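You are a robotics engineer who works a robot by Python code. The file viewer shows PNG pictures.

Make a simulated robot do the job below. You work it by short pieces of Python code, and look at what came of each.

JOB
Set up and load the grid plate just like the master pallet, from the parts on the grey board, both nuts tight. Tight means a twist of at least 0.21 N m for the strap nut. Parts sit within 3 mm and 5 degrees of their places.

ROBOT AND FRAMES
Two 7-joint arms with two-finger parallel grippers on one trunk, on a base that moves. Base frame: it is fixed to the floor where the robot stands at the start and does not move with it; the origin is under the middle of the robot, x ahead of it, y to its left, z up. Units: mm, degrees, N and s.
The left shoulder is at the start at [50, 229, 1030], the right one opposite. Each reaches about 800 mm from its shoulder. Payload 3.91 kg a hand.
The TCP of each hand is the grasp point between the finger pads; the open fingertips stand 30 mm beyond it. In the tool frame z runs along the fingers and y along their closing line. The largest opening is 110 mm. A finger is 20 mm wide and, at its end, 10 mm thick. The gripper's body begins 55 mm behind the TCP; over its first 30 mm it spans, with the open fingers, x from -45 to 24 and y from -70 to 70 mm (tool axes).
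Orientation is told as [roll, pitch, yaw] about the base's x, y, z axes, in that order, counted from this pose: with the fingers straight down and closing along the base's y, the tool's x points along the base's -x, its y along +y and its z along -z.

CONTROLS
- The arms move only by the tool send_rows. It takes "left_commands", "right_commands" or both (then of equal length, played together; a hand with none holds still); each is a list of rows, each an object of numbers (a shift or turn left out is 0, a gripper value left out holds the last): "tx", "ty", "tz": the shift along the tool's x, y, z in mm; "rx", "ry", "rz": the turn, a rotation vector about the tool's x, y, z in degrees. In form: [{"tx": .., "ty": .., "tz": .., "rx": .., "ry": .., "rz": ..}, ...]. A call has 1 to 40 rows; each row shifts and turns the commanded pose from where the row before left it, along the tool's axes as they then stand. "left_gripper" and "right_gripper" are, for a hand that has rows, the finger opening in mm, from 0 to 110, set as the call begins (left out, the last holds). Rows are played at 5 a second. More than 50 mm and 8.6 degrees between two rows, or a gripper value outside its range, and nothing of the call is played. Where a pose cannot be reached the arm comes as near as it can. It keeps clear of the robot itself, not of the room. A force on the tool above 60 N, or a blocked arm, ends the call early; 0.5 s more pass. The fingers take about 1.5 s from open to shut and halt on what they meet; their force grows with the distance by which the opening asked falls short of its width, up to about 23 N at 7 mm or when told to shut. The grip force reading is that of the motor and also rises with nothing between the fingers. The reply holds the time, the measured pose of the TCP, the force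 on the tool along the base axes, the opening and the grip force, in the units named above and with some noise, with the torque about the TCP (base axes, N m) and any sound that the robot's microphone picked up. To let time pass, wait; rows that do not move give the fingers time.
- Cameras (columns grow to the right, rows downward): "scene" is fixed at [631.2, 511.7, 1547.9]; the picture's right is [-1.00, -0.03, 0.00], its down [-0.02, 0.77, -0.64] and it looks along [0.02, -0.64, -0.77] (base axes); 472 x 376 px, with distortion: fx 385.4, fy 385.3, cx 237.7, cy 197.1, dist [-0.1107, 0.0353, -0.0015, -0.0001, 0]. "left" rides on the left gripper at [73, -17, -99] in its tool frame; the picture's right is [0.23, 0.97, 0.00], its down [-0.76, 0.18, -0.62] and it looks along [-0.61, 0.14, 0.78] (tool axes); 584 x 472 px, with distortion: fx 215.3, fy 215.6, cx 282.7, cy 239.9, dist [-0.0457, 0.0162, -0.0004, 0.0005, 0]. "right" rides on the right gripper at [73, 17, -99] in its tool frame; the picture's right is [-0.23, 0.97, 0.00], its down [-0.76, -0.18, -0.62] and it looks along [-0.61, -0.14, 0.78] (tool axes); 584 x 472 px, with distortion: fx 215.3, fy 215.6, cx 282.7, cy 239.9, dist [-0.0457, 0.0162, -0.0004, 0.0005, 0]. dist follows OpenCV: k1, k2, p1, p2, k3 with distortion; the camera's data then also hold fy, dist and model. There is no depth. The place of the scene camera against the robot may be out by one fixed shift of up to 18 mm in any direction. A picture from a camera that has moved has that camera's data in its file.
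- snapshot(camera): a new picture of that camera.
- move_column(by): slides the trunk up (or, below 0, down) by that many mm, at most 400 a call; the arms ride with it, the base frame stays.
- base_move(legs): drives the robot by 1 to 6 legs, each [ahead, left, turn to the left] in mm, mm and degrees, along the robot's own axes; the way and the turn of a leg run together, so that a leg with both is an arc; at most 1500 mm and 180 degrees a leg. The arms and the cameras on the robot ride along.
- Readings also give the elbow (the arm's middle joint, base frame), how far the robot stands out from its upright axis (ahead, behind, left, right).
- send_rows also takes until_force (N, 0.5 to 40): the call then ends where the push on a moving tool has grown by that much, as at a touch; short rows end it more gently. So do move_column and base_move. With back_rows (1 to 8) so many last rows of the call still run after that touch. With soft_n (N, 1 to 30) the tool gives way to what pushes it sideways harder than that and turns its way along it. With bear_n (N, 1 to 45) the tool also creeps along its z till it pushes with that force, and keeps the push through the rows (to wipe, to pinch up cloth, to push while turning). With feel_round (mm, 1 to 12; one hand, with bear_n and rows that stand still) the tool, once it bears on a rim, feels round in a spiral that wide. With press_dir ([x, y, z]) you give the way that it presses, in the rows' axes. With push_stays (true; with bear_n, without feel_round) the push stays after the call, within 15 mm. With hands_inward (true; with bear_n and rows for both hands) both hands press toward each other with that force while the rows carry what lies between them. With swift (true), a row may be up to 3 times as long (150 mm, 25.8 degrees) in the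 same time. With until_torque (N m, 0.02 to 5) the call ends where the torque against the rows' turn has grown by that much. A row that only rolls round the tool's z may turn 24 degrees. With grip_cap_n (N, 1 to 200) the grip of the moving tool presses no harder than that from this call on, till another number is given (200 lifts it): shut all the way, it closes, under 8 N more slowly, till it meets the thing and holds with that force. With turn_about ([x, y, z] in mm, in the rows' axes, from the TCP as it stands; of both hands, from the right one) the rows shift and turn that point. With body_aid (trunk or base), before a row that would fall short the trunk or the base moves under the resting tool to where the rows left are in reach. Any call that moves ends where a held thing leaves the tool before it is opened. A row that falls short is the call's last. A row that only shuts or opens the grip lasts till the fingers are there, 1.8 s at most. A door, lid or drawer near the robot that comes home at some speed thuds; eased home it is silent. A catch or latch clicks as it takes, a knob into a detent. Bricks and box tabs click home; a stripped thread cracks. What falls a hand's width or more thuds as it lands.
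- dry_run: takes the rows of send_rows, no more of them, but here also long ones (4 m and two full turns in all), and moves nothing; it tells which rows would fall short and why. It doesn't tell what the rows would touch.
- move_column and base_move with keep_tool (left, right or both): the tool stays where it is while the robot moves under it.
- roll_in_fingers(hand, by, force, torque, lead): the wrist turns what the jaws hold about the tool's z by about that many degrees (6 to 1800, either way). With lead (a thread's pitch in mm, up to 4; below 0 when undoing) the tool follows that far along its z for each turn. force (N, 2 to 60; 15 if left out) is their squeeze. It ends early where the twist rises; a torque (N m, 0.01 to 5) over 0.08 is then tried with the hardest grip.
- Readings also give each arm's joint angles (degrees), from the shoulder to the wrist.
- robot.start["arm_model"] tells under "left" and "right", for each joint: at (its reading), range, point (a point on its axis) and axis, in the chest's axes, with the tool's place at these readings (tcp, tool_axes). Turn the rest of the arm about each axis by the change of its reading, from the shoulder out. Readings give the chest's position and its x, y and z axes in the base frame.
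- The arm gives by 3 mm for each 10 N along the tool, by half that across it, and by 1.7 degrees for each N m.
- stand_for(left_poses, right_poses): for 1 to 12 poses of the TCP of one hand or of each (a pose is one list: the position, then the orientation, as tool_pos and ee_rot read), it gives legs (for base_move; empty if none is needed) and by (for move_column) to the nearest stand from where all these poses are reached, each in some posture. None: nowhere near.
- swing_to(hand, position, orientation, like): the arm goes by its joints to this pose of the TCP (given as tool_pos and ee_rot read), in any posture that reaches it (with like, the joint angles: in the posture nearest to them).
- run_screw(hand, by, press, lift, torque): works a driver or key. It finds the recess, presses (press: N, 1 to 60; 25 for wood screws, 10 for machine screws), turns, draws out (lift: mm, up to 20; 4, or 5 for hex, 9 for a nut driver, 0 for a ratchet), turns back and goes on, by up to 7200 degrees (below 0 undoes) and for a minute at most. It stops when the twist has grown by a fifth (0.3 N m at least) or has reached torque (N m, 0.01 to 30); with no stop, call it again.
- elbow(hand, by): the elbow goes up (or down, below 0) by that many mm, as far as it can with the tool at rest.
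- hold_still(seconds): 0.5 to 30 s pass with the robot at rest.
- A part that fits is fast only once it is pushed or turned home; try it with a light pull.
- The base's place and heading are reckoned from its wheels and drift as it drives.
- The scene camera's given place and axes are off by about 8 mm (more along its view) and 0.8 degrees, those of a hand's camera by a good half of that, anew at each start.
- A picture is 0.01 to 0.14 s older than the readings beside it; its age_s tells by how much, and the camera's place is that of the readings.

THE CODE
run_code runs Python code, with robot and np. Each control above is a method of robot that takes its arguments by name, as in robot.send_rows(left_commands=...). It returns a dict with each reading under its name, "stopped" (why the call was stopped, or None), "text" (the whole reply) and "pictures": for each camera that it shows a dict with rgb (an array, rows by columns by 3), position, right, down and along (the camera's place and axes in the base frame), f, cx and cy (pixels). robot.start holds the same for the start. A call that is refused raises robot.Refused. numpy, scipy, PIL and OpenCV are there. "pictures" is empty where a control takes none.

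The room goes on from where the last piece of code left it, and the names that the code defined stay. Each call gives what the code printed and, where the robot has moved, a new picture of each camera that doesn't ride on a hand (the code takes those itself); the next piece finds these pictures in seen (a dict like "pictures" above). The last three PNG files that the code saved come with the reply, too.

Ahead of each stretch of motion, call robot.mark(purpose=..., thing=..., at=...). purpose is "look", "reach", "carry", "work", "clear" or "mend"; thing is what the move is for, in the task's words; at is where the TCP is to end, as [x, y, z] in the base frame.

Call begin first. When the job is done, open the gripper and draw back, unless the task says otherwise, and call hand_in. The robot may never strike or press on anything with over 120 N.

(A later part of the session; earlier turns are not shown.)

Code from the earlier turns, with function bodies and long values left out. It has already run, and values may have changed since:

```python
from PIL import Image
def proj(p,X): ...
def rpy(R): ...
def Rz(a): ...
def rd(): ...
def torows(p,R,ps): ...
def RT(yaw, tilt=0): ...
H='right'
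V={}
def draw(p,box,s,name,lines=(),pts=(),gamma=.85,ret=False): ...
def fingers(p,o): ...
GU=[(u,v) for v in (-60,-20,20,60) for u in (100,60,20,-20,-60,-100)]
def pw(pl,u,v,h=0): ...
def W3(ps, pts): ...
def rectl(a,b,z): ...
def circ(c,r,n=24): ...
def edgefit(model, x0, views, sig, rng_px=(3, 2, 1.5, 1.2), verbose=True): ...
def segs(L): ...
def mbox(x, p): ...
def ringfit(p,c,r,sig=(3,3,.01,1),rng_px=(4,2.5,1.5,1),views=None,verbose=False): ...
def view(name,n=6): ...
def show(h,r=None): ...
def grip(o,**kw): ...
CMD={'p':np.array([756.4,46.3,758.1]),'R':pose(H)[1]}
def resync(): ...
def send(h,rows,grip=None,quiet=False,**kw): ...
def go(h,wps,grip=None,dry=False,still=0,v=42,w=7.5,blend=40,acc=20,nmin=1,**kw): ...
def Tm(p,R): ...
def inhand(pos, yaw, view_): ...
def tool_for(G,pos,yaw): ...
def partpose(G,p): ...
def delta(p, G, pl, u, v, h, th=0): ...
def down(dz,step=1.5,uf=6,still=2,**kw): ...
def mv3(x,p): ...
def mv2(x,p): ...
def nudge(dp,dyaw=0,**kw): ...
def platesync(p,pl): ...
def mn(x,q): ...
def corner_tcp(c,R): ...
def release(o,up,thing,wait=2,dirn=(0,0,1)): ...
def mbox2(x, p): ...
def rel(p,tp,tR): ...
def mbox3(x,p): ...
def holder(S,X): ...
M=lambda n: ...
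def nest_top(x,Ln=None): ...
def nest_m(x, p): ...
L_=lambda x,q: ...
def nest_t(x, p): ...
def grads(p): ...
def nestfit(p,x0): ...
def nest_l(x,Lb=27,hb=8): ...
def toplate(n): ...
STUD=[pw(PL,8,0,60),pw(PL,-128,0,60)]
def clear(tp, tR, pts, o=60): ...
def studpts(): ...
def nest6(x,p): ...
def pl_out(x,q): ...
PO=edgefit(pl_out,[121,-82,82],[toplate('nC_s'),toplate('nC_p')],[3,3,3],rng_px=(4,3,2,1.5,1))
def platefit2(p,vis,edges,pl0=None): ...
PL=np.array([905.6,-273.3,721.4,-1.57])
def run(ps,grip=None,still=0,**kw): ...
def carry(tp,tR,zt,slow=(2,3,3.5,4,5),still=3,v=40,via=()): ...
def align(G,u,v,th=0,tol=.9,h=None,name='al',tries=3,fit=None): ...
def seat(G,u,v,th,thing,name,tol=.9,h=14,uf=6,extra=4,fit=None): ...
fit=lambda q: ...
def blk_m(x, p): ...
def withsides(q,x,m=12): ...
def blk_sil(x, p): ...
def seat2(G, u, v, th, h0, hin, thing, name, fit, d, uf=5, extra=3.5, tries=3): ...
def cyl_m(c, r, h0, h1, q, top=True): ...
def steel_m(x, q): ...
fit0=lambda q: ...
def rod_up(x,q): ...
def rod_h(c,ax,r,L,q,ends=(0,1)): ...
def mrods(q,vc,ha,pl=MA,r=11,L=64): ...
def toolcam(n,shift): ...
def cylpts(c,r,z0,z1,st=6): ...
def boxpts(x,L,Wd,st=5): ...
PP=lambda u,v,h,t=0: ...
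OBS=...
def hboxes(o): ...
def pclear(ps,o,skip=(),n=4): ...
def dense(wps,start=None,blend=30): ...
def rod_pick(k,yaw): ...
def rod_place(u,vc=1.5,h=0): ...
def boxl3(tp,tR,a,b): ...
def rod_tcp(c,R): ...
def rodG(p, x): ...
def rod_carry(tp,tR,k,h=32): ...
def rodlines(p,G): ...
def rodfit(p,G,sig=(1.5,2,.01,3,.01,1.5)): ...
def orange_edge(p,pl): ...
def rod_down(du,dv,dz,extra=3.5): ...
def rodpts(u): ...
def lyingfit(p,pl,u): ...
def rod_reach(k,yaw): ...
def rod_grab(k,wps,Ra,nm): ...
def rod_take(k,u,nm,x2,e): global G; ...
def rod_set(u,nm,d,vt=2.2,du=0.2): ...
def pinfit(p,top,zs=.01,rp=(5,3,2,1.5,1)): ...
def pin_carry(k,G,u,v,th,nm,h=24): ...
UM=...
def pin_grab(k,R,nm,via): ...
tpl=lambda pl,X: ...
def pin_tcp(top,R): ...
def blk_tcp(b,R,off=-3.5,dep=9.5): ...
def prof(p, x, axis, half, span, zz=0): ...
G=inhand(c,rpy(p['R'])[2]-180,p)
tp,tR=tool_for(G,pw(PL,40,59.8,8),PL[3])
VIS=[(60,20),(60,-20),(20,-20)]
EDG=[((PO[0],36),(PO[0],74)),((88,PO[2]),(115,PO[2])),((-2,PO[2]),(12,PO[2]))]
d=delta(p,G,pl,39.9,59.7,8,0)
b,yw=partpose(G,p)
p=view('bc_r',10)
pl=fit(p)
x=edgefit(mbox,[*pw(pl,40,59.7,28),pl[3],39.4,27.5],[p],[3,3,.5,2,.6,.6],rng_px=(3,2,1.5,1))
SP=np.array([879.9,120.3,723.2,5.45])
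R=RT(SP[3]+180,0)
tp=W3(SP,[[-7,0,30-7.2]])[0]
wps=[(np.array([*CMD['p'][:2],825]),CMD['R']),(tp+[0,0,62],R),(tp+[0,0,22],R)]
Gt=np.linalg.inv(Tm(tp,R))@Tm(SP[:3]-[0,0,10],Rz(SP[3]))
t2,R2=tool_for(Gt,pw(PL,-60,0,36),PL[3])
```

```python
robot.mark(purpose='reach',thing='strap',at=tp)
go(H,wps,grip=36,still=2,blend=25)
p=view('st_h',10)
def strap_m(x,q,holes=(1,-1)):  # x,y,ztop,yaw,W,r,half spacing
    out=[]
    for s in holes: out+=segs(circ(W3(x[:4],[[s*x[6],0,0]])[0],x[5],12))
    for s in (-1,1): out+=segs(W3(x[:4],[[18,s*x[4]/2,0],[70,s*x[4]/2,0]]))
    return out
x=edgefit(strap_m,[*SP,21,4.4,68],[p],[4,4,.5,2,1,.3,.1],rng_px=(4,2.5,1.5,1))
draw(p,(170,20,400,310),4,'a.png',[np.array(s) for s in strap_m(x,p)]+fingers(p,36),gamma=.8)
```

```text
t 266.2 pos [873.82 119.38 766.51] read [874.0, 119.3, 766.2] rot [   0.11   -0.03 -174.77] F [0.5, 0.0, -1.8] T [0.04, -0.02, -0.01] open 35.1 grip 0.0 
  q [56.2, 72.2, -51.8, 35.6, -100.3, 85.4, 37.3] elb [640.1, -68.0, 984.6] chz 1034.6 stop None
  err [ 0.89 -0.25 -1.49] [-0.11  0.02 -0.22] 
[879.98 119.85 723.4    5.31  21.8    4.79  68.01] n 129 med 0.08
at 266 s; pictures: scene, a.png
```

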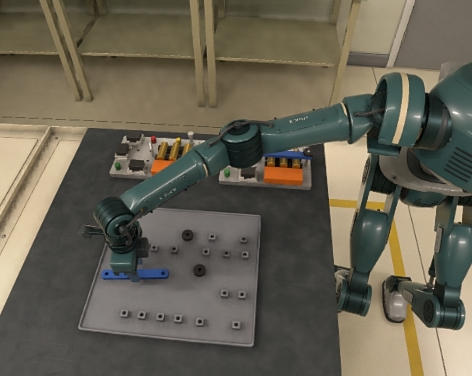

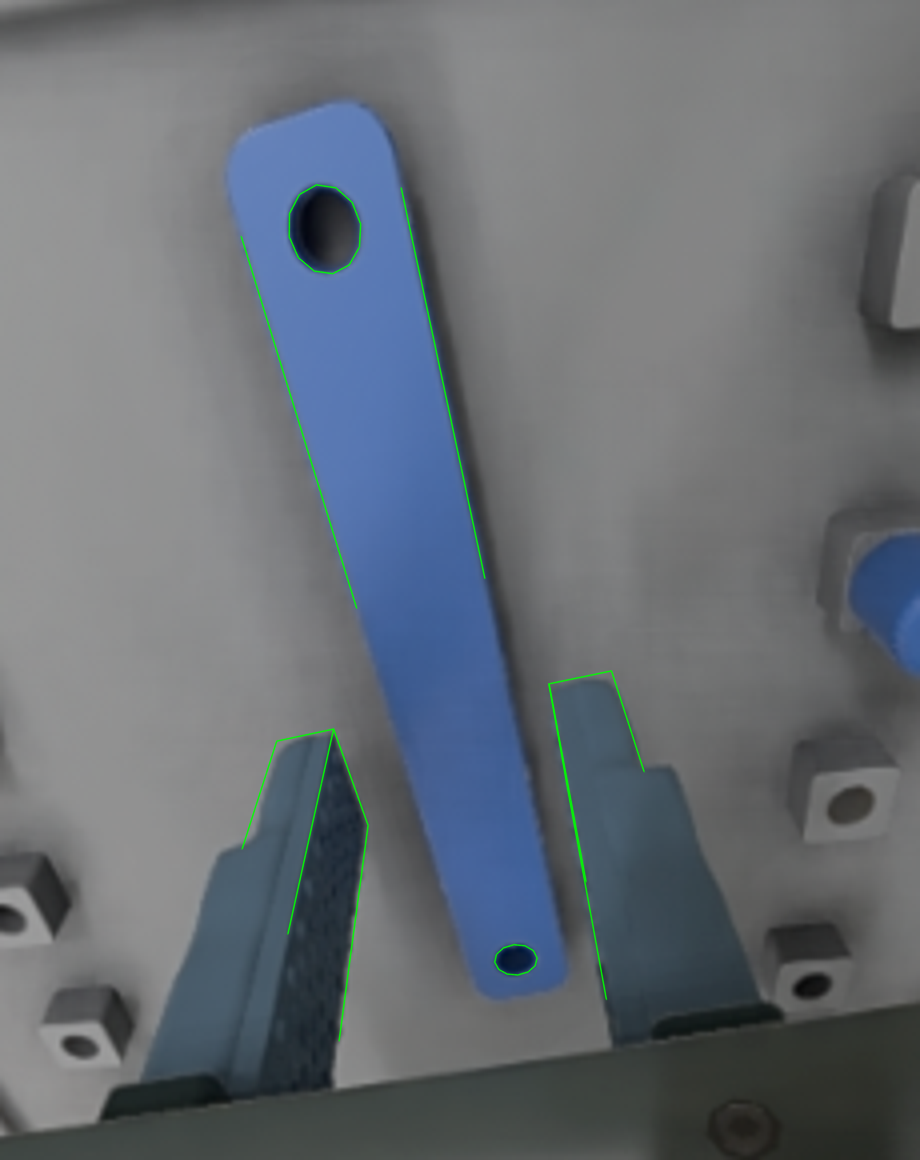

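```python
s0=x.copy(); R=RT(x[3]+180,0); tp=W3([x[0],x[1],723.3,x[3]],[[-8,0,30-7.]])[0]
go(H,[rel(p,tp,R)],grip=30,still=2,quiet=True)
p=view('st_g0',10); x=edgefit(strap_m,s0,[p],[3,3,1.5,2,.1,.1,.02],rng_px=(4,2.5,1.5,1))
e=p['R'].T@(x[:3]-p['tcp']); print('strap top in tool',e,'tip z',(p['tcp']+p['R']@[0,0,30])[2],rpy(p['R']),rd()['right_force'])
assert abs(e[1]+.3)<2.5 and 20.5<e[2]<25
grip(0); p=view('st_g1',12); resync()
x=edgefit(strap_m,x,[p],[3,3,1.5,2,.1,.1,.02],rng_px=(4,2.5,1.5,1))
print('strap top in tool',p['R'].T@(x[:3]-p['tcp']),rpy(p['R']))
draw(p,(170,0,400,310),4,'a.png',[np.array(s) for s in strap_m(x,p)],gamma=.8)
```

```text
shift [ -1.8   -0.27 -20.21] turn [ 0.11 -0.02  0.08]
[878.21 119.57 723.09   5.33  21.79   4.81  68.01] n 136 med 0.08
strap top in tool [ 8.29  0.24 23.66] tip z 716.743541970883 [   0.08    0.02 -174.81] [0.7, 0.2, -0.4]
t 267.7 pos [869.94 119.28 746.83] read [870.0, 120.0, 746.7] rot [   0.08    0.04 -174.8 ] F [0.3, 1.2, 0.7] T [0.02, -0.08, 0.01] open 21.1 grip 22.9 
  q [56.3, 72.1, -57.4, 35.2, -95.9, 82.1, 37.5] elb [637.0, -65.0, 981.6] chz 1034.1 stop None
  err [-1.19 -0.09 -0.96] [-0.19 -0.03 -0.33] 
[878.2  120.26 723.04   5.12  21.77   4.83  68.01] n 136 med 0.09
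strap top in tool [ 8.3  -0.27 23.79] [   0.08    0.04 -174.8 ]
at 268 s; pictures: scene, a.png
```

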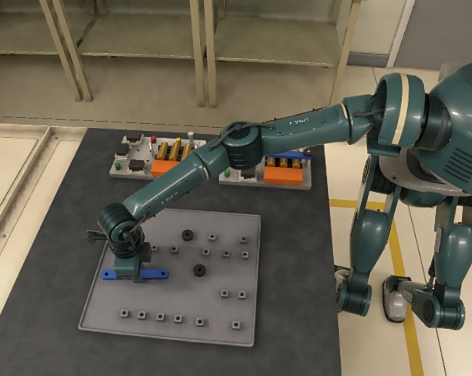

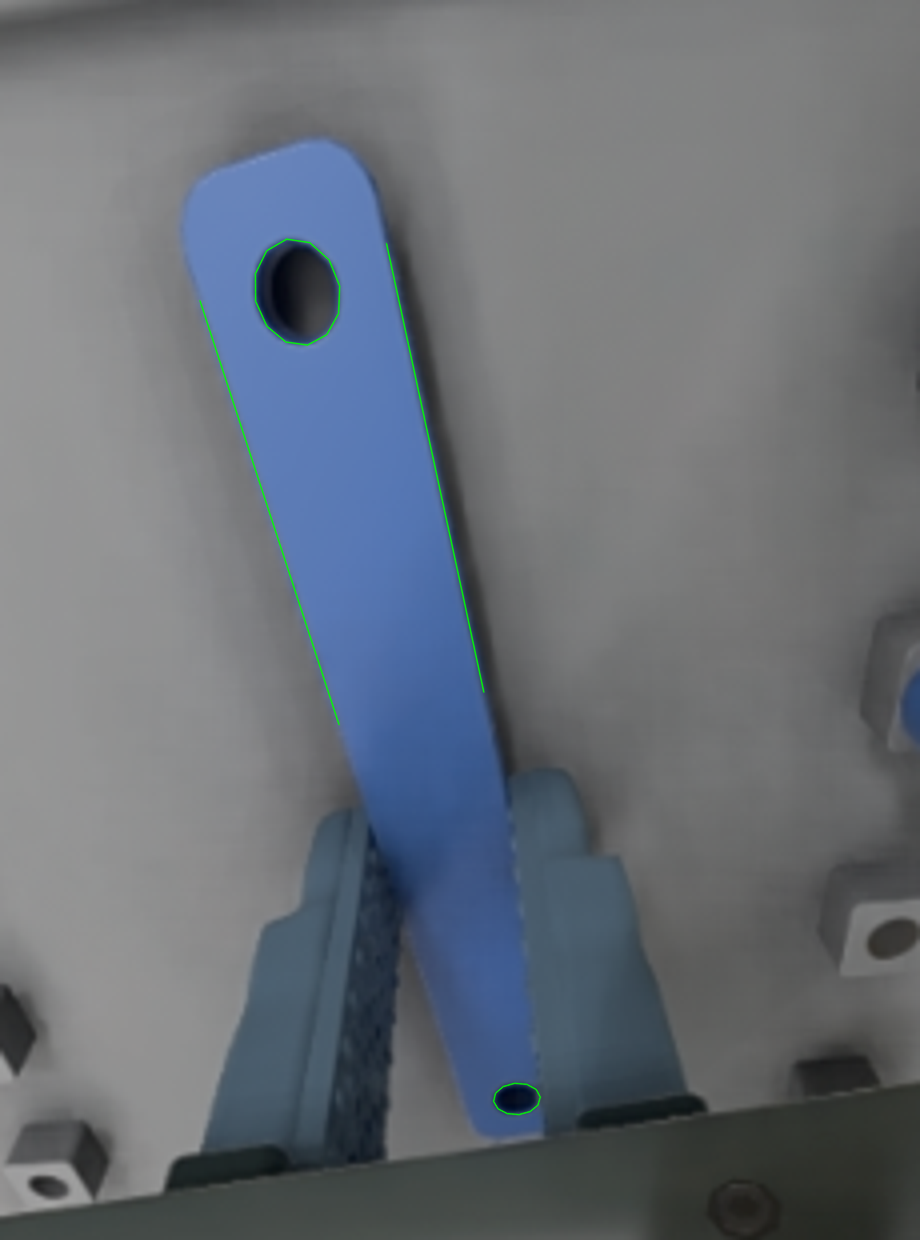

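```python
s1=x.copy(); G=inhand(x[:3]-[0,0,10],x[3],p); print(G, STUD)
tp,tR=tool_for(G,pw(PL,-60,0,36),PL[3])
robot.mark(purpose='carry',thing='strap',at=tp)
carry(tp+[0,0,24+10],tR,838,slow=(2,4))
p=view('st_p',12); b,yw=partpose(G,p); print(b,yw)
x=edgefit(strap_m,[*(b+[0,0,10]),yw,*s1[4:]],[p],[3,3,1.5,2,.1,.1,.02],rng_px=(3,2,1.5,1))
draw(p,(120,0,460,310),4,'a.png',[np.array(s) for s in strap_m(x,p)]+[(circ(pw(PL,a,b_),4),(255,0,255)) for a,b_ in GU]+[(circ(pw(PL,a,0,60),4),(255,255,0)) for a in (8,-128)],gamma=.8)
```

```text
[[ 1.    0.    0.    8.29]
 [ 0.   -1.    0.   -0.28]
 [ 0.   -0.   -1.   33.79]
 [ 0.    0.    0.    1.  ]] [array([ 912.8 , -273.82,  781.6 ]), array([ 776.85, -270.12,  781.6 ])]
t 272.0 pos [ 841.84 -272.85  825.87] read [841.4, -272.5, 826.2] rot [ -0.04  -0.12 178.84] F [-0.3, -0.8, -1.4] T [0.02, -0.02, -0.02] open 21.0 grip 23.0 
  q [64.2, 130.3, -100.0, 69.2, -62.3, 69.6, 15.4] elb [562.7, -327.7, 1110.6] chz 1033.9 stop None
  err [ 4.55 -1.18  0.7 ] [0.13 0.16 0.34] 
[ 850.07 -272.71  792.06] -1.2340479892965528
[ 850.08 -272.77  802.19   -1.4    22.21    4.53   68.01] n 123 med 0.13
at 272 s; pictures: scene, a.png
```

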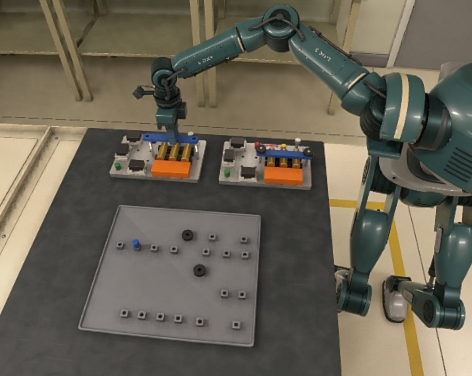

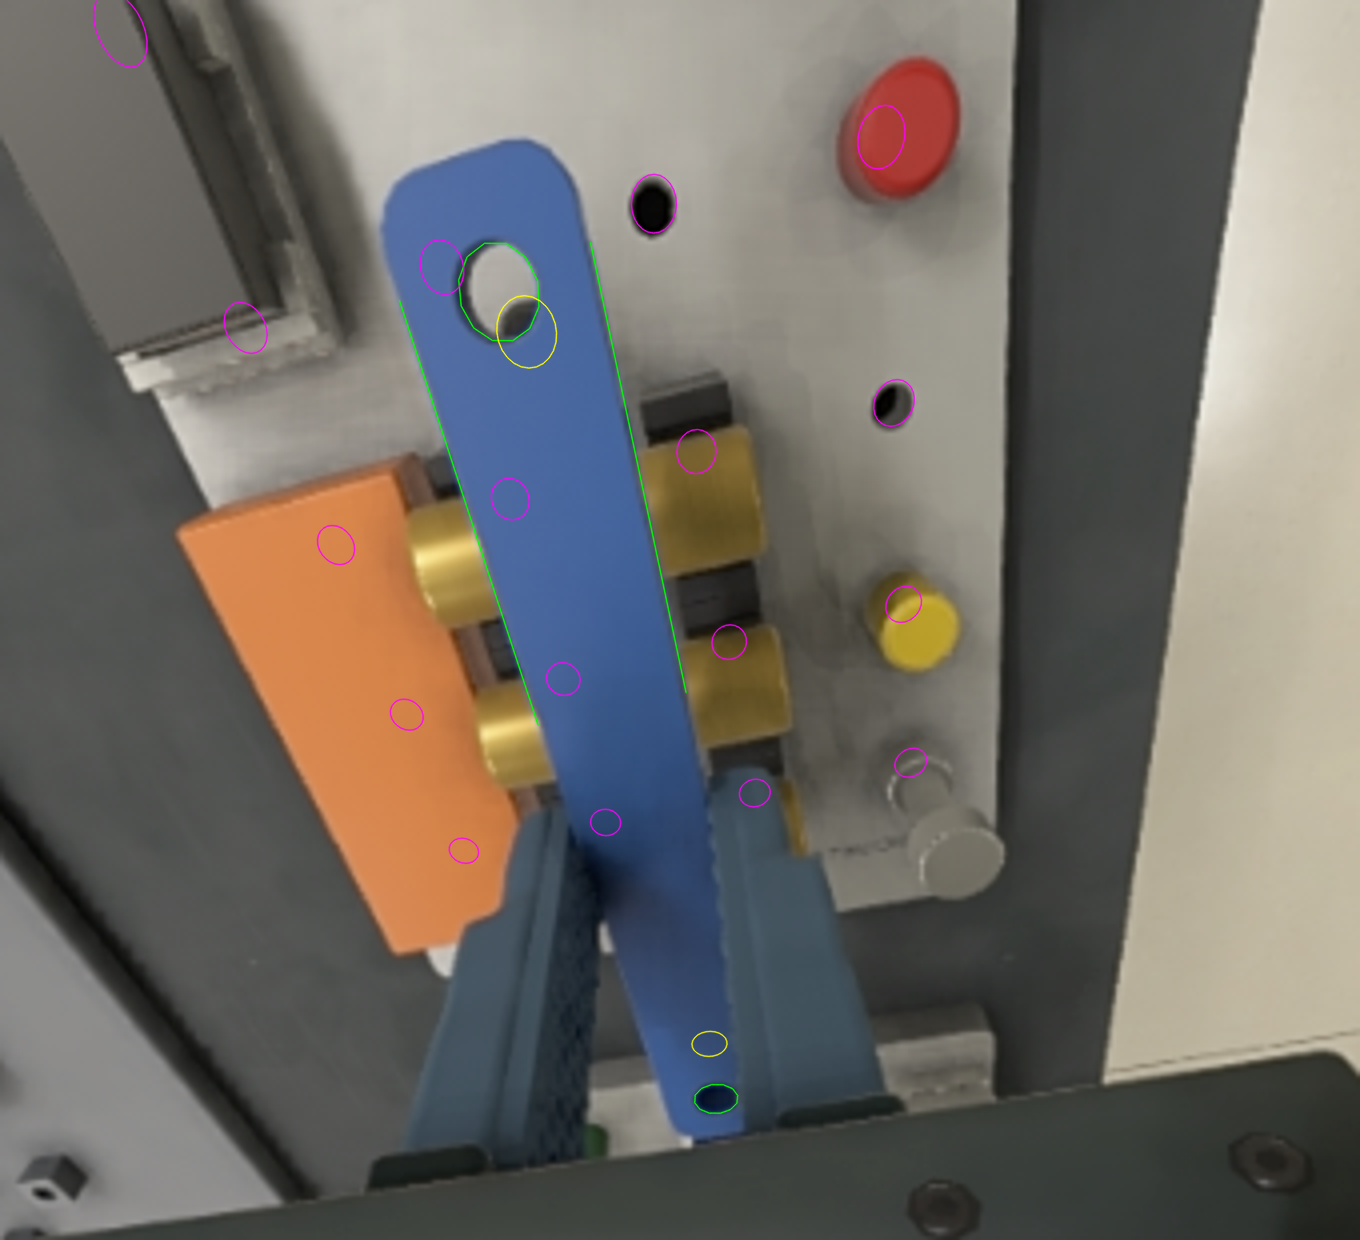

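```python
ps=p; xs=x.copy()
for nm,vis,edg in (('bc_s',VIS,EDG),('pr_p',[(60,-20),(60,20),(20,20),(20,-20),(100,60)],[((45,PO[1]),(118,PO[1])),((PO[0],30),(PO[0],55))])):
    q=M(nm); plq=platefit2(q,vis,edg)[0]; c=ringfit(q,pw(plq,8,0,60),3.7,[2,2,.01,.3],rng_px=(3,2,1.5,1),verbose=True); print(nm,tpl(plq,c),tpl(plq,q['position']))
VIS=[(20,-20),(-20,-60)]
EDG=[((-115,PO[1]),(40,PO[1])),((-2,PO[2]),(10,PO[2])),((UM,-62),(UM,-42))]
pl,sg=platefit2(p,VIS,EDG)
draw(p,(120,0,460,310),4,'a.png',sg+[(circ(pw(pl,a,0,60),4),(255,255,0)) for a in (8,-128)],gamma=.8)
print([k for k in V])
d=delta(p,G,pl,-60,0,36,0)
```

```text
[ 906.49 -273.23  721.11   -1.4 ] n 70 med 0.13
[ 914.39 -272.94  781.11    3.93] n 18 med 0.08
bc_s [ 7.89  0.48 60.  ] [ 10.68  42.24 166.57]
[ 906.76 -273.1   721.19   -1.57] n 112 med 0.12
[ 914.66 -273.59  781.19    3.06] n 20 med 0.09
pr_p [ 7.92 -0.28 60.  ] [ 39.24 -76.43 173.01]
[ 905.31 -272.81  722.11   -1.69] n 37 med 0.13
['ov', 'vB_h', 'vB_g0', 'vB_g1', 'vB_p', 'vB_p2', 'vB_p3', 'vB_p4', 'vA_g0', 'vA_g1', 'vA_p', 'al0', 'al1', 'vA_p3', 'or_h', 'or_g0', 'or_g1', 'or_l', 'or_p', 'or_p3', 'nC_h', 'nC_g0', 'nC_g1', 'nC_p', 'nC_al0', 'nC_al1', 'nC_s', 'nA_h', 'nA_g0', 'nA_g1', 'nA_p', 'nA_s', 'nB_h', 'nB_g0', 'nB_g1', 'nB_p', 'nB_al0', 'nB_al1', 'nB_al2', 'nB_s', 'nests', 'bA_h', 'bA_g1', 'bA_p', 'bA_a', 'bA_s', 'sp_h', 'sp_g0', 'sp_g1', 'sp_p', 'sp_a', 'sp_s', 'sp_r', 'rA_h', 'rA_g0', 'rA_g1', 'rA_p', 'rA_p2', 'rA_s', 'rA_r', 'rC_h', 'rC_g0', 'rC_g1', 'rC_p', 'rC_p2', 'rC_s', 'rC_r', 'rB_h', 'rB_g0', 'rB_g1', 'rB_p', 'rB_p2', 'rB_s', 'rB_r', 'py_h', 'py_g0', 'py_g1', 'py_p', 'py_a', 'py_s', 'py_r', 'pr_h', 'pr_g0', 'pr_g1', 'pr_l', 'pr_p', 'pr_a', 'pr_s', 'pr_r', 'pg_h', 'pg_g0', 'pg_g1', 'pg_p', 'pg_a', 'pg_s', 'pg_r', 'bb_h', 'bb_g0', 'bb_g1',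 'bb_p', 'bb_s', 'bb_r', 'bc_h', 'bc_g0', 'bc_g1', 'bc_p', 'bc_a', 'bc_s', 'bc_r', 'st_h', 'st_g0', 'st_g1', 'st_p']
  shift [ -4.83   1.81 -33.97] turn [-0.13 -0.16 -0.46]
at 272 s; pictures: a.png
```

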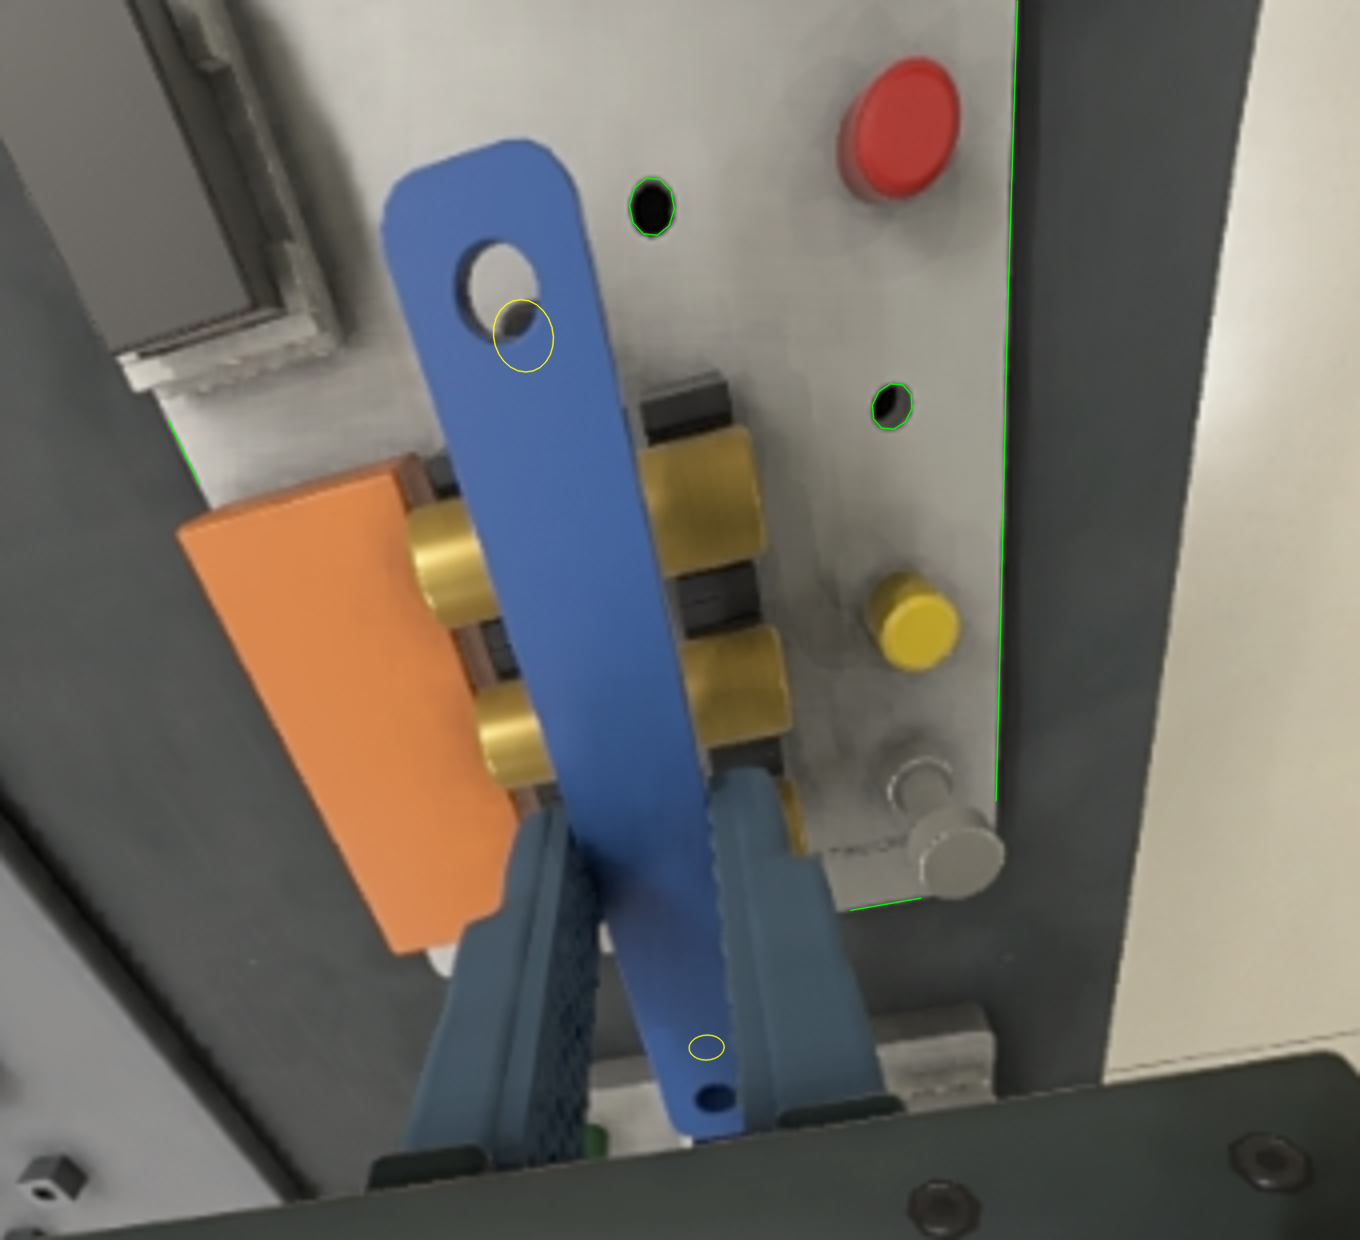

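```python
EDG=[((a,PO[1]),(a+20,PO[1])) for a in range(-115,30,20)]+[((-2,PO[2]),(10,PO[2])),((UM,-62),(UM,-42))]
pl,sg=platefit2(p,VIS,EDG)
G=inhand(xs[:3]-[0,0,10],(xs[3]+yw)/2,p); print(G[:3,3])
d=delta(p,G,pl,-60,0,36,0)
robot.mark(purpose='work',thing='strap',at=d[0])
go(H,[(d[0]+[0,0,24+3.5],d[1])],still=3,nmin=2)
def strap_look(nm):
    global p,pl,d,x
    p=view(nm,12); pl,sg=platefit2(p,VIS,EDG); b,yw=partpose(G,p)
    x=edgefit(strap_m,[*(b+[0,0,10]),yw,*xs[4:]],[p],[3,3,1.5,2,.1,.1,.02],rng_px=(3,2,1.5,1))
    print('holes (G)',tpl(pl,W3([*b,yw],[[68,0,0]])[0]),tpl(pl,W3([*b,yw],[[-68,0,0]])[0]),'\nholes (fit)',tpl(pl,W3(x[:4],[[68,0,-10]])[0]),tpl(pl,W3(x[:4],[[-68,0,-10]])[0]))
    d=delta(p,G,pl,-60,0,36,0)
    L=[(circ(pw(pl,a,0,60),4),(255,255,0)) for a in (8,-128)]
    a=draw(p,(215,40,275,105),9,'a.png',L,gamma=.8,ret=True); b_=draw(p,(268,235,328,300),9,'a.png',L,gamma=.6,ret=True)
    Image.fromarray(np.hstack([a,b_])).save('a.png')
strap_look('st_a')
```

```text
[ 905.27 -272.81  722.13   -1.67] n 112 med 0.13
[ 8.31 -0.22 33.67]
  shift [ -4.79   1.76 -34.06] turn [ 0.    0.   -0.35]
t 273.1 pos [ 835.82 -270.38  819.4 ] read [835.9, -271.0, 817.7] rot [  0.    -0.24 178.34] F [-0.5, -0.2, -1.1] T [-0.01, -0.01, -0.02] open 21.0 grip 23.1 
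  q [66.3, 130.8, -101.0, 71.0, -64.4, 68.9, 17.5] elb [561.3, -330.1, 1110.0] chz 1037.0 stop None
  err [ 3.31 -0.47  0.78] [0.09 0.27 0.18] 
[ 904.38 -272.8   722.74   -1.67] n 107 med 0.12
[ 843.99 -270.43  795.74   -1.87   22.19    4.46   68.01] n 123 med 0.2
holes (G) [ 7.57  0.47 62.96] [-128.43    0.82   62.96] 
holes (fit) [ 7.57  0.38 62.99] [-128.43    0.86   62.99]
  shift [  0.35  -0.7  -26.97] turn [ 0.04 -0.11  0.15]
at 273 s; pictures: scene, a.png
```

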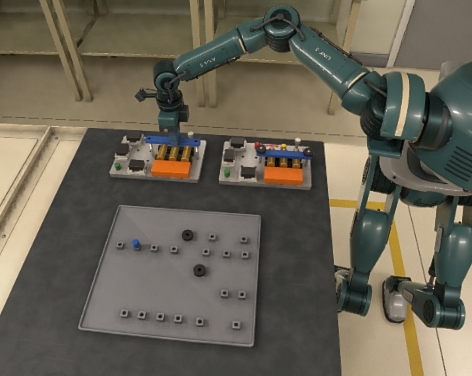

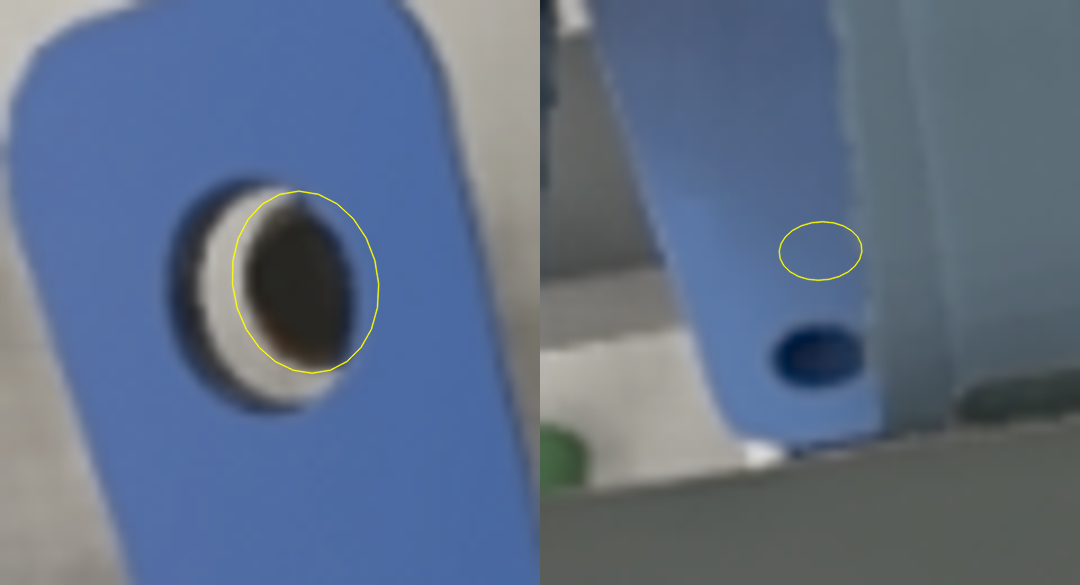

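```python
e=d[0]+[-.1,-.3,0]; z0=CMD['p'][2]
ps_=[(np.array([e[0],e[1],z0-dz]),d[1]) for dz in (.5,1.5,3,4.5,6,7.5)]
r=send(H,torows(CMD['p'],CMD['R'],ps_)+[{}]*2,until_force=2.5)
strap_look('st_b')
```

```text
t 274.7 pos [ 836.84 -271.06  813.79] read [837.2, -271.4, 814.4] rot [  0.17  -0.19 178.48] F [0.2, 0.4, -0.5] T [-0.02, 0.04, 0.07] open 21.0 grip 22.4 
  q [66.6, 130.3, -101.7, 70.6, -64.3, 68.5, 17.2] elb [563.7, -332.1, 1107.2] chz 1037.0 stop stopped in row 5 (right hand): the force on the tool changed by as much as was asked; the commanded pose now lies on the row's line, as far along as the tool got
  NOTE ["stopped in row 5 (right hand): the force on the tool changed by as much as was asked; the commanded pose now lies on the row's line, as far along as the tool got"]
  err [0. 0. 0.] [0. 0. 0.] resynced
[ 904.49 -273.42  721.37   -1.55] n 128 med 0.12
[ 844.99 -271.11  790.09   -1.78   22.21    4.52   68.01] n 126 med 0.13
holes (G) [ 8.5   0.5  58.73] [-127.5     0.8    58.73] 
holes (fit) [ 8.45  0.43 58.72] [-127.55    0.97   58.72]
  shift [ -0.56  -0.78 -22.74] turn [ 0.21 -0.07  0.13]
at 275 s; pictures: scene, a.png
```

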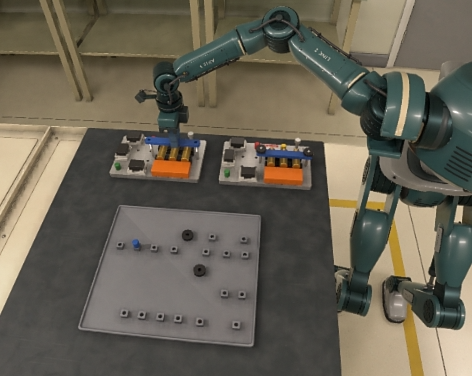

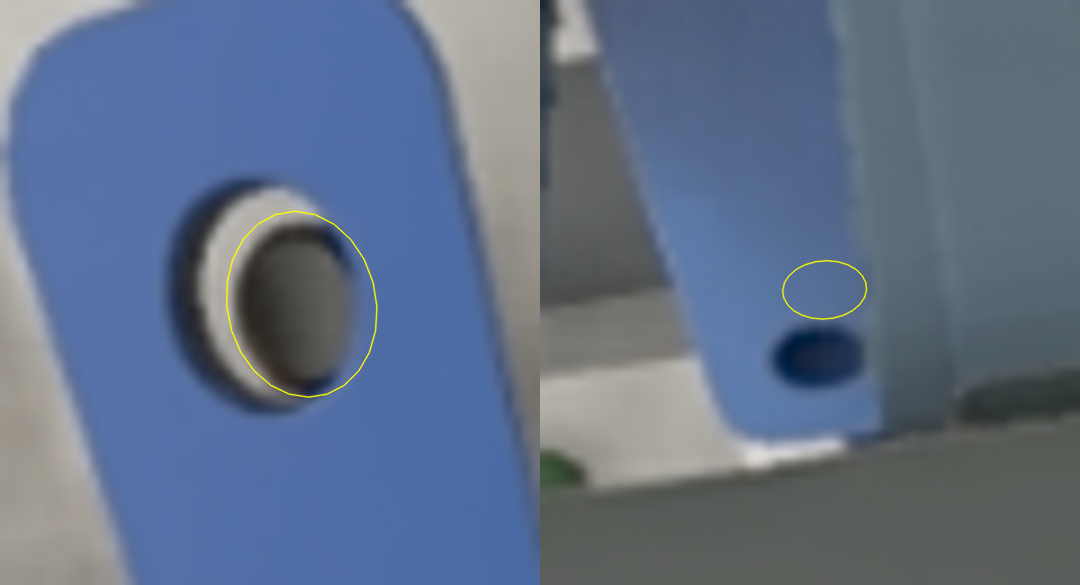

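```python
e=d[0]+[-.15,-.2,0]; z0=CMD['p'][2]
ps_=[(np.array([e[0],e[1],z0-dz]),d[1]) for dz in (-.3,0,1.5,3,4.5,6)]
r=send(H,torows(CMD['p'],CMD['R'],ps_)+[{}]*2,until_force=3)
strap_look('st_c')
```

```text
t 276.4 pos [ 836.81 -270.66  808.16] read [837.0, -270.3, 808.2] rot [ -0.46   0.22 178.38] F [0.4, -0.9, -0.2] T [-0.01, 0.02, 0.01] open 21.0 grip 22.6 
  q [67.4, 130.5, -102.9, 70.9, -64.2, 67.2, 17.0] elb [559.8, -329.2, 1104.0] chz 1037.0 stop None
  err [0.68 1.38 0.37] [ 0.4  -0.35 -0.23] 
[ 904.99 -272.35  721.93   -1.69] n 110 med 0.12
[ 845.91 -270.51  784.75   -1.82   22.29    4.38   68.01] n 133 med 0.2
holes (G) [ 8.23  0.07 52.6 ] [-127.77    0.3    52.6 ] 
holes (fit) [ 8.9  -0.06 52.81] [-127.1     0.26   52.81]
  shift [ -0.03   0.04 -16.54] turn [-0.4   0.35  0.1 ]
at 276 s; pictures: scene, a.png
```

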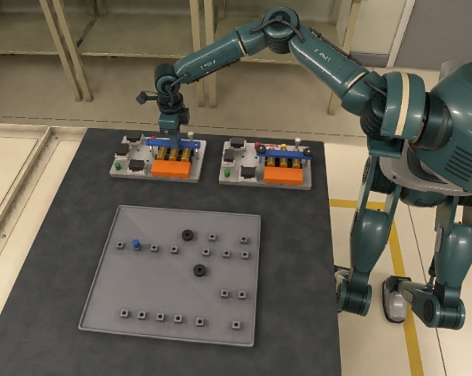

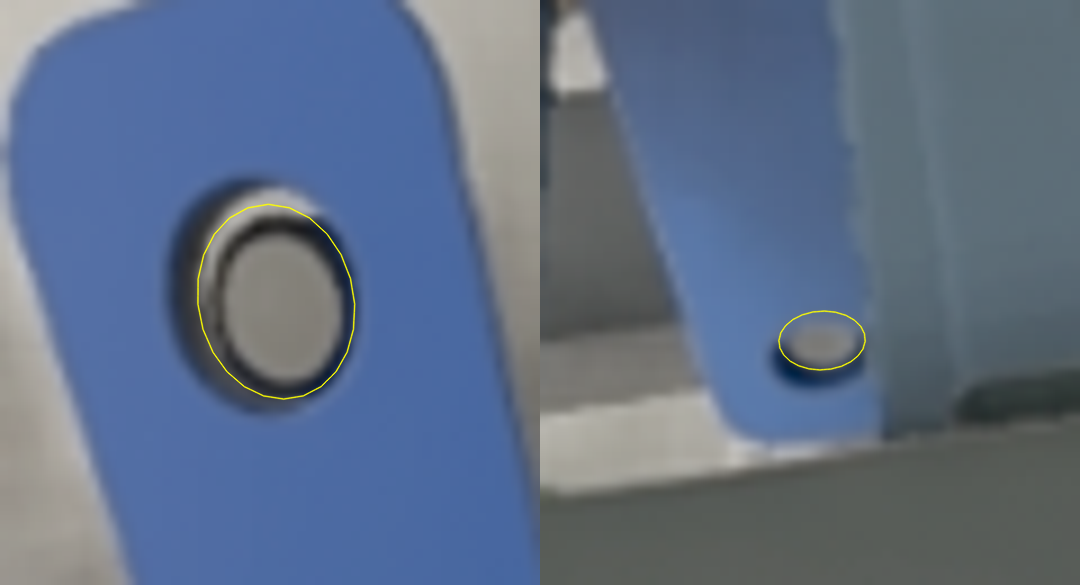

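```python
r=down(19.5,step=2.8,uf=5)
strap_look('st_s')
draw(p,(120,0,460,310),4,'b.png',[],gamma=.8)
```

```text
t 278.4 pos [ 834.69 -272.13  790.68] read [835.4, -271.8, 791.4] rot [ -0.46   0.2  178.36] F [-0.2, 0.9, 2.9] T [-0.03, 0.1, -0.01] open 21.0 grip 23.1 
  q [68.9, 129.5, -106.0, 70.5, -64.2, 65.0, 16.9] elb [564.5, -327.9, 1098.7] chz 1037.1 stop None
  err [-1.43 -0.09  2.39] [ 0.41 -0.34 -0.25] 
[ 904.18 -273.14  721.68   -1.69] n 125 med 0.12
[ 843.62 -271.74  766.61   -1.9    22.23    4.33   68.01] n 119 med 0.17
holes (G) [ 6.94 -0.68 35.37] [-129.06   -0.42   35.37] 
holes (fit) [ 7.42 -0.64 34.93] [-128.58   -0.14   34.93]
  shift [1.28 0.74 0.68] turn [-0.4   0.34  0.11]
at 278 s; pictures: scene, a.png, b.png
```

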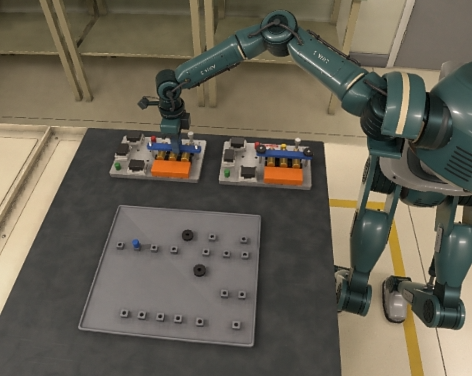

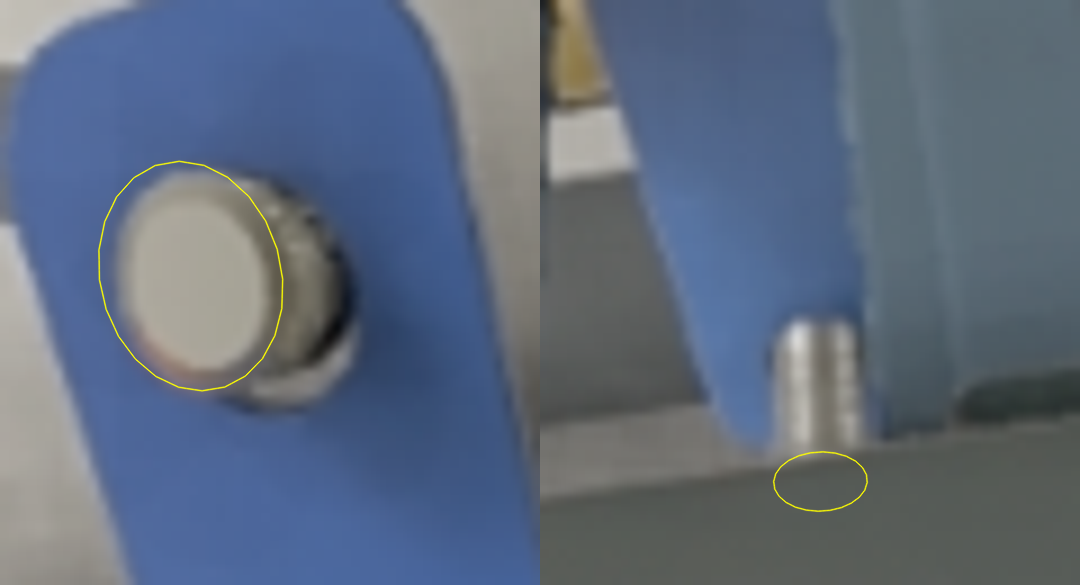

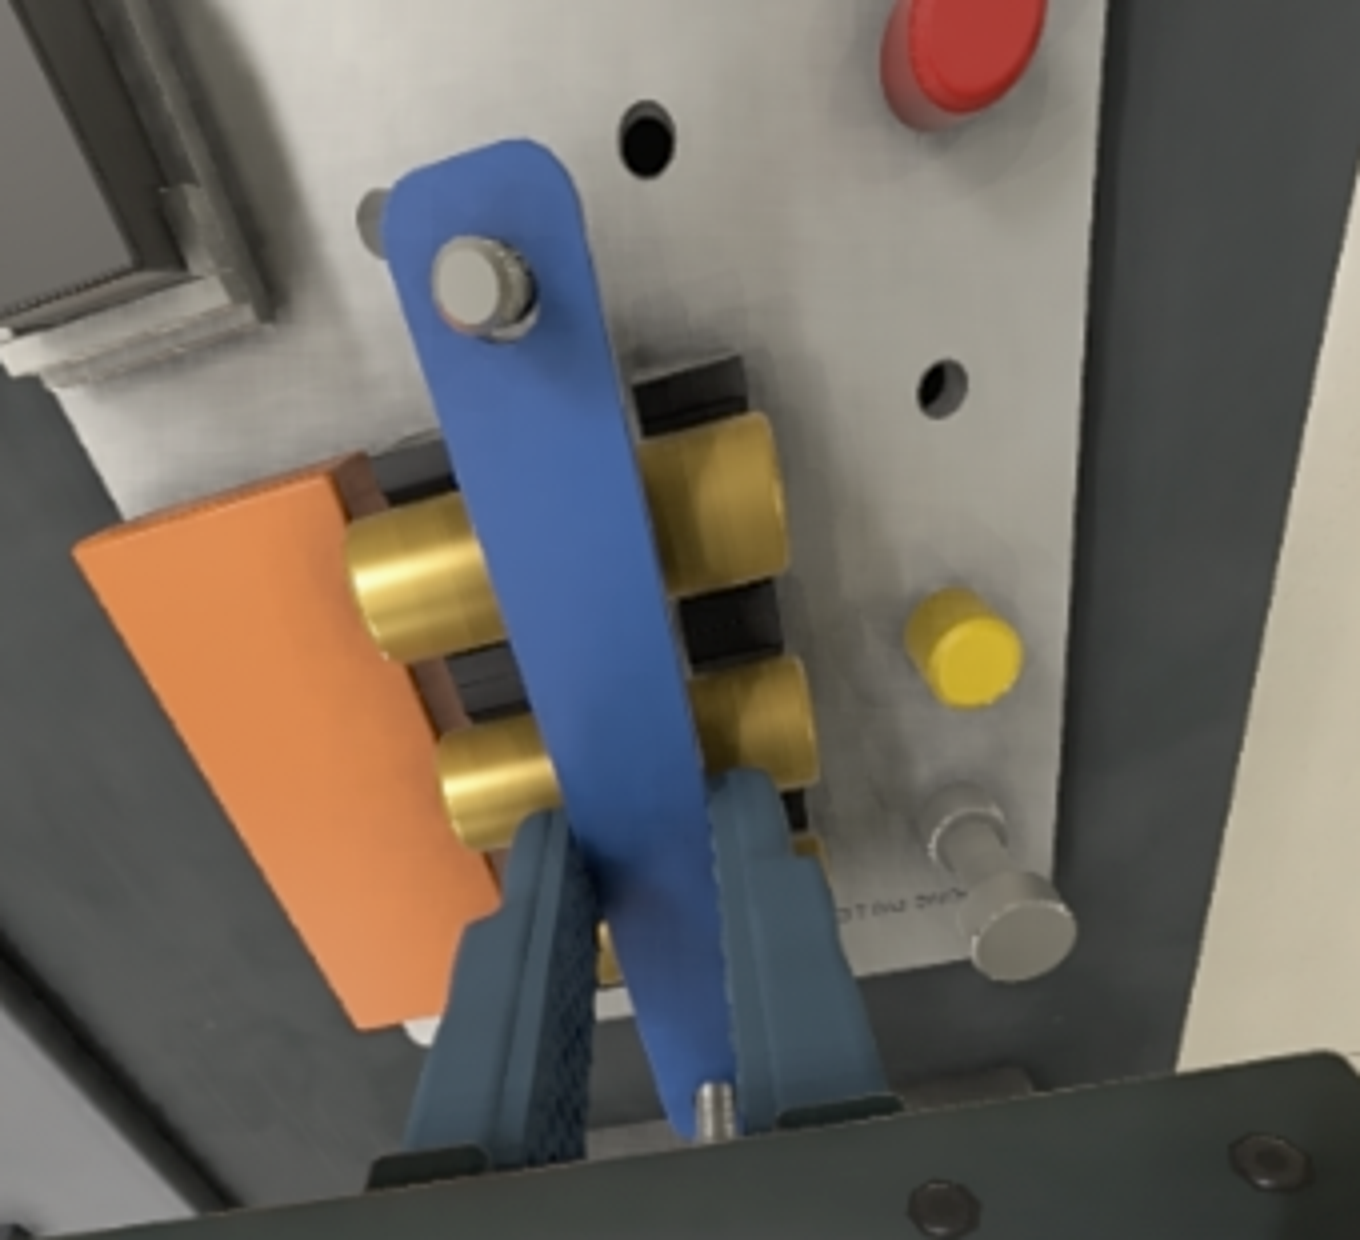

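```python
release(30,32,'strap')
p=view('st_r',14); pl=fit(p)
x=edgefit(lambda x,q: strap_m(x,q,holes=()),[*pw(pl,-60,0,45),pl[3],*xs[4:]],[p],[.01,3,1.5,2,.05,.1,.02],rng_px=(3,2,1.5,1)); print(tpl(pl,x),x[3]-pl[3])
draw(p,(120,0,460,310),4,'b.png',[],gamma=.8)
NA=np.array([769.3,2.6,727]); NB=np.array([727.3,100.3,727])
cand=[]
for k in V:
    q=M(k)
    for nm,c in (('A',NA),('B',NB)):
        u=proj(q,c); dv=c-q['position']; D=np.linalg.norm(dv)
        if dv@q['along']>0 and 30<u[0]<554 and 30<u[1]<270 and D<260: cand.append((round(D),k,nm,u.round(),round(np.degrees(np.arccos(-dv[2]/D)))))
for c in sorted(cand,key=lambda a:a[0]): print(c)
```

```text
[ 904.19 -273.72  721.11   -1.57] n 123 med 0.12
[ 844.21 -272.74  767.18   -1.8    22.22    4.53   68.01] n 81 med 0.14
[-59.98  -0.66  46.08] -0.22552833552978035
(86, 'rC_g1', 'B', array([203., 136.]), 56)
(88, 'rC_g0', 'B', array([208., 138.]), 57)
(122, 'rC_h', 'B', array([230., 108.]), 50)
(142, 'vB_g0', 'A', array([347., 175.]), 27)
(147, 'vB_g1', 'A', array([348., 174.]), 27)
(167, 'py_g0', 'A', array([396., 130.]), 23)
(168, 'py_g1', 'A', array([394., 131.]), 23)
(172, 'vA_g0', 'B', array([106., 153.]), 41)
(174, 'vA_g1', 'B', array([104., 156.]), 41)
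(178, 'vB_g0', 'B', array([227., 253.]), 45)
(181, 'vB_g1', 'B', array([230., 251.]), 44)
(184, 'vB_h', 'A', array([336., 153.]), 21)
(185, 'bb_h', 'B', array([355., 267.]), 21)
(186, 'nA_g0', 'B', array([413., 268.]), 30)
(186, 'nA_g1', 'B', array([413., 265.]), 29)
(186, 'py_h', 'A', array([381., 140.]), 20)
(190, 'pg_g0', 'B', array([213.,  64.]), 35)
(191, 'pg_g1', 'B', array([209.,  64.]), 35)
(193, 'sp_g1', 'B', array([209., 150.]), 24)
(194, 'nC_g0', 'B', array([470., 232.]), 38)
(194, 'nC_g1', 'B', array([470., 232.]), 38)
(194, 'sp_g0', 'B', array([210., 149.]), 24)
(195, 'sp_g1', 'A', array([321.,  48.]), 25)
(196, 'sp_g0', 'A', array([322.,  48.]), 25)
(200, 'py_g1', 'B', array([460., 265.]), 40)
(201, 'py_g0', 'B', array([463., 264.]), 40)
(202, 'bb_g0', 'A', array([527., 231.]), 43)
(202, 'bb_g1', 'A', array([530., 230.]), 44)
(203, 'nA_h', 'B', array([402., 261.]), 27)
(203, 'rB_h', 'A', array([504.,  96.]), 67)
(204, 'or_g1', 'B', array([448., 102.]), 37)
(207, 'or_g0', 'B', array([446., 100.]), 37)
(209, 'rA_g1', 'A', array([284., 211.]), 76)
(210, 'nC_h', 'B', array([450., 226.]), 34)
(210, 'rA_g0', 'A', array([284., 210.]), 76)
(212, 'pg_h', 'B', array([218.,  74.]), 33)
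(213, 'vB_h', 'B', array([239., 222.]), 36)
(213, 'sp_h', 'B', array([217., 152.]), 21)
(215, 'sp_h', 'A', array([316.,  64.]), 23)
(216, 'py_h', 'B', array([442., 258.]), 36)
(222, 'or_h', 'B', array([434., 111.]), 35)
(223, 'bb_h', 'A', array([495., 226.]), 39)
(227, 'or_l', 'B', array([428., 120.]), 33)
(236, 'rA_h', 'A', array([282., 193.]), 71)
at 280 s; pictures: scene, b.png
```

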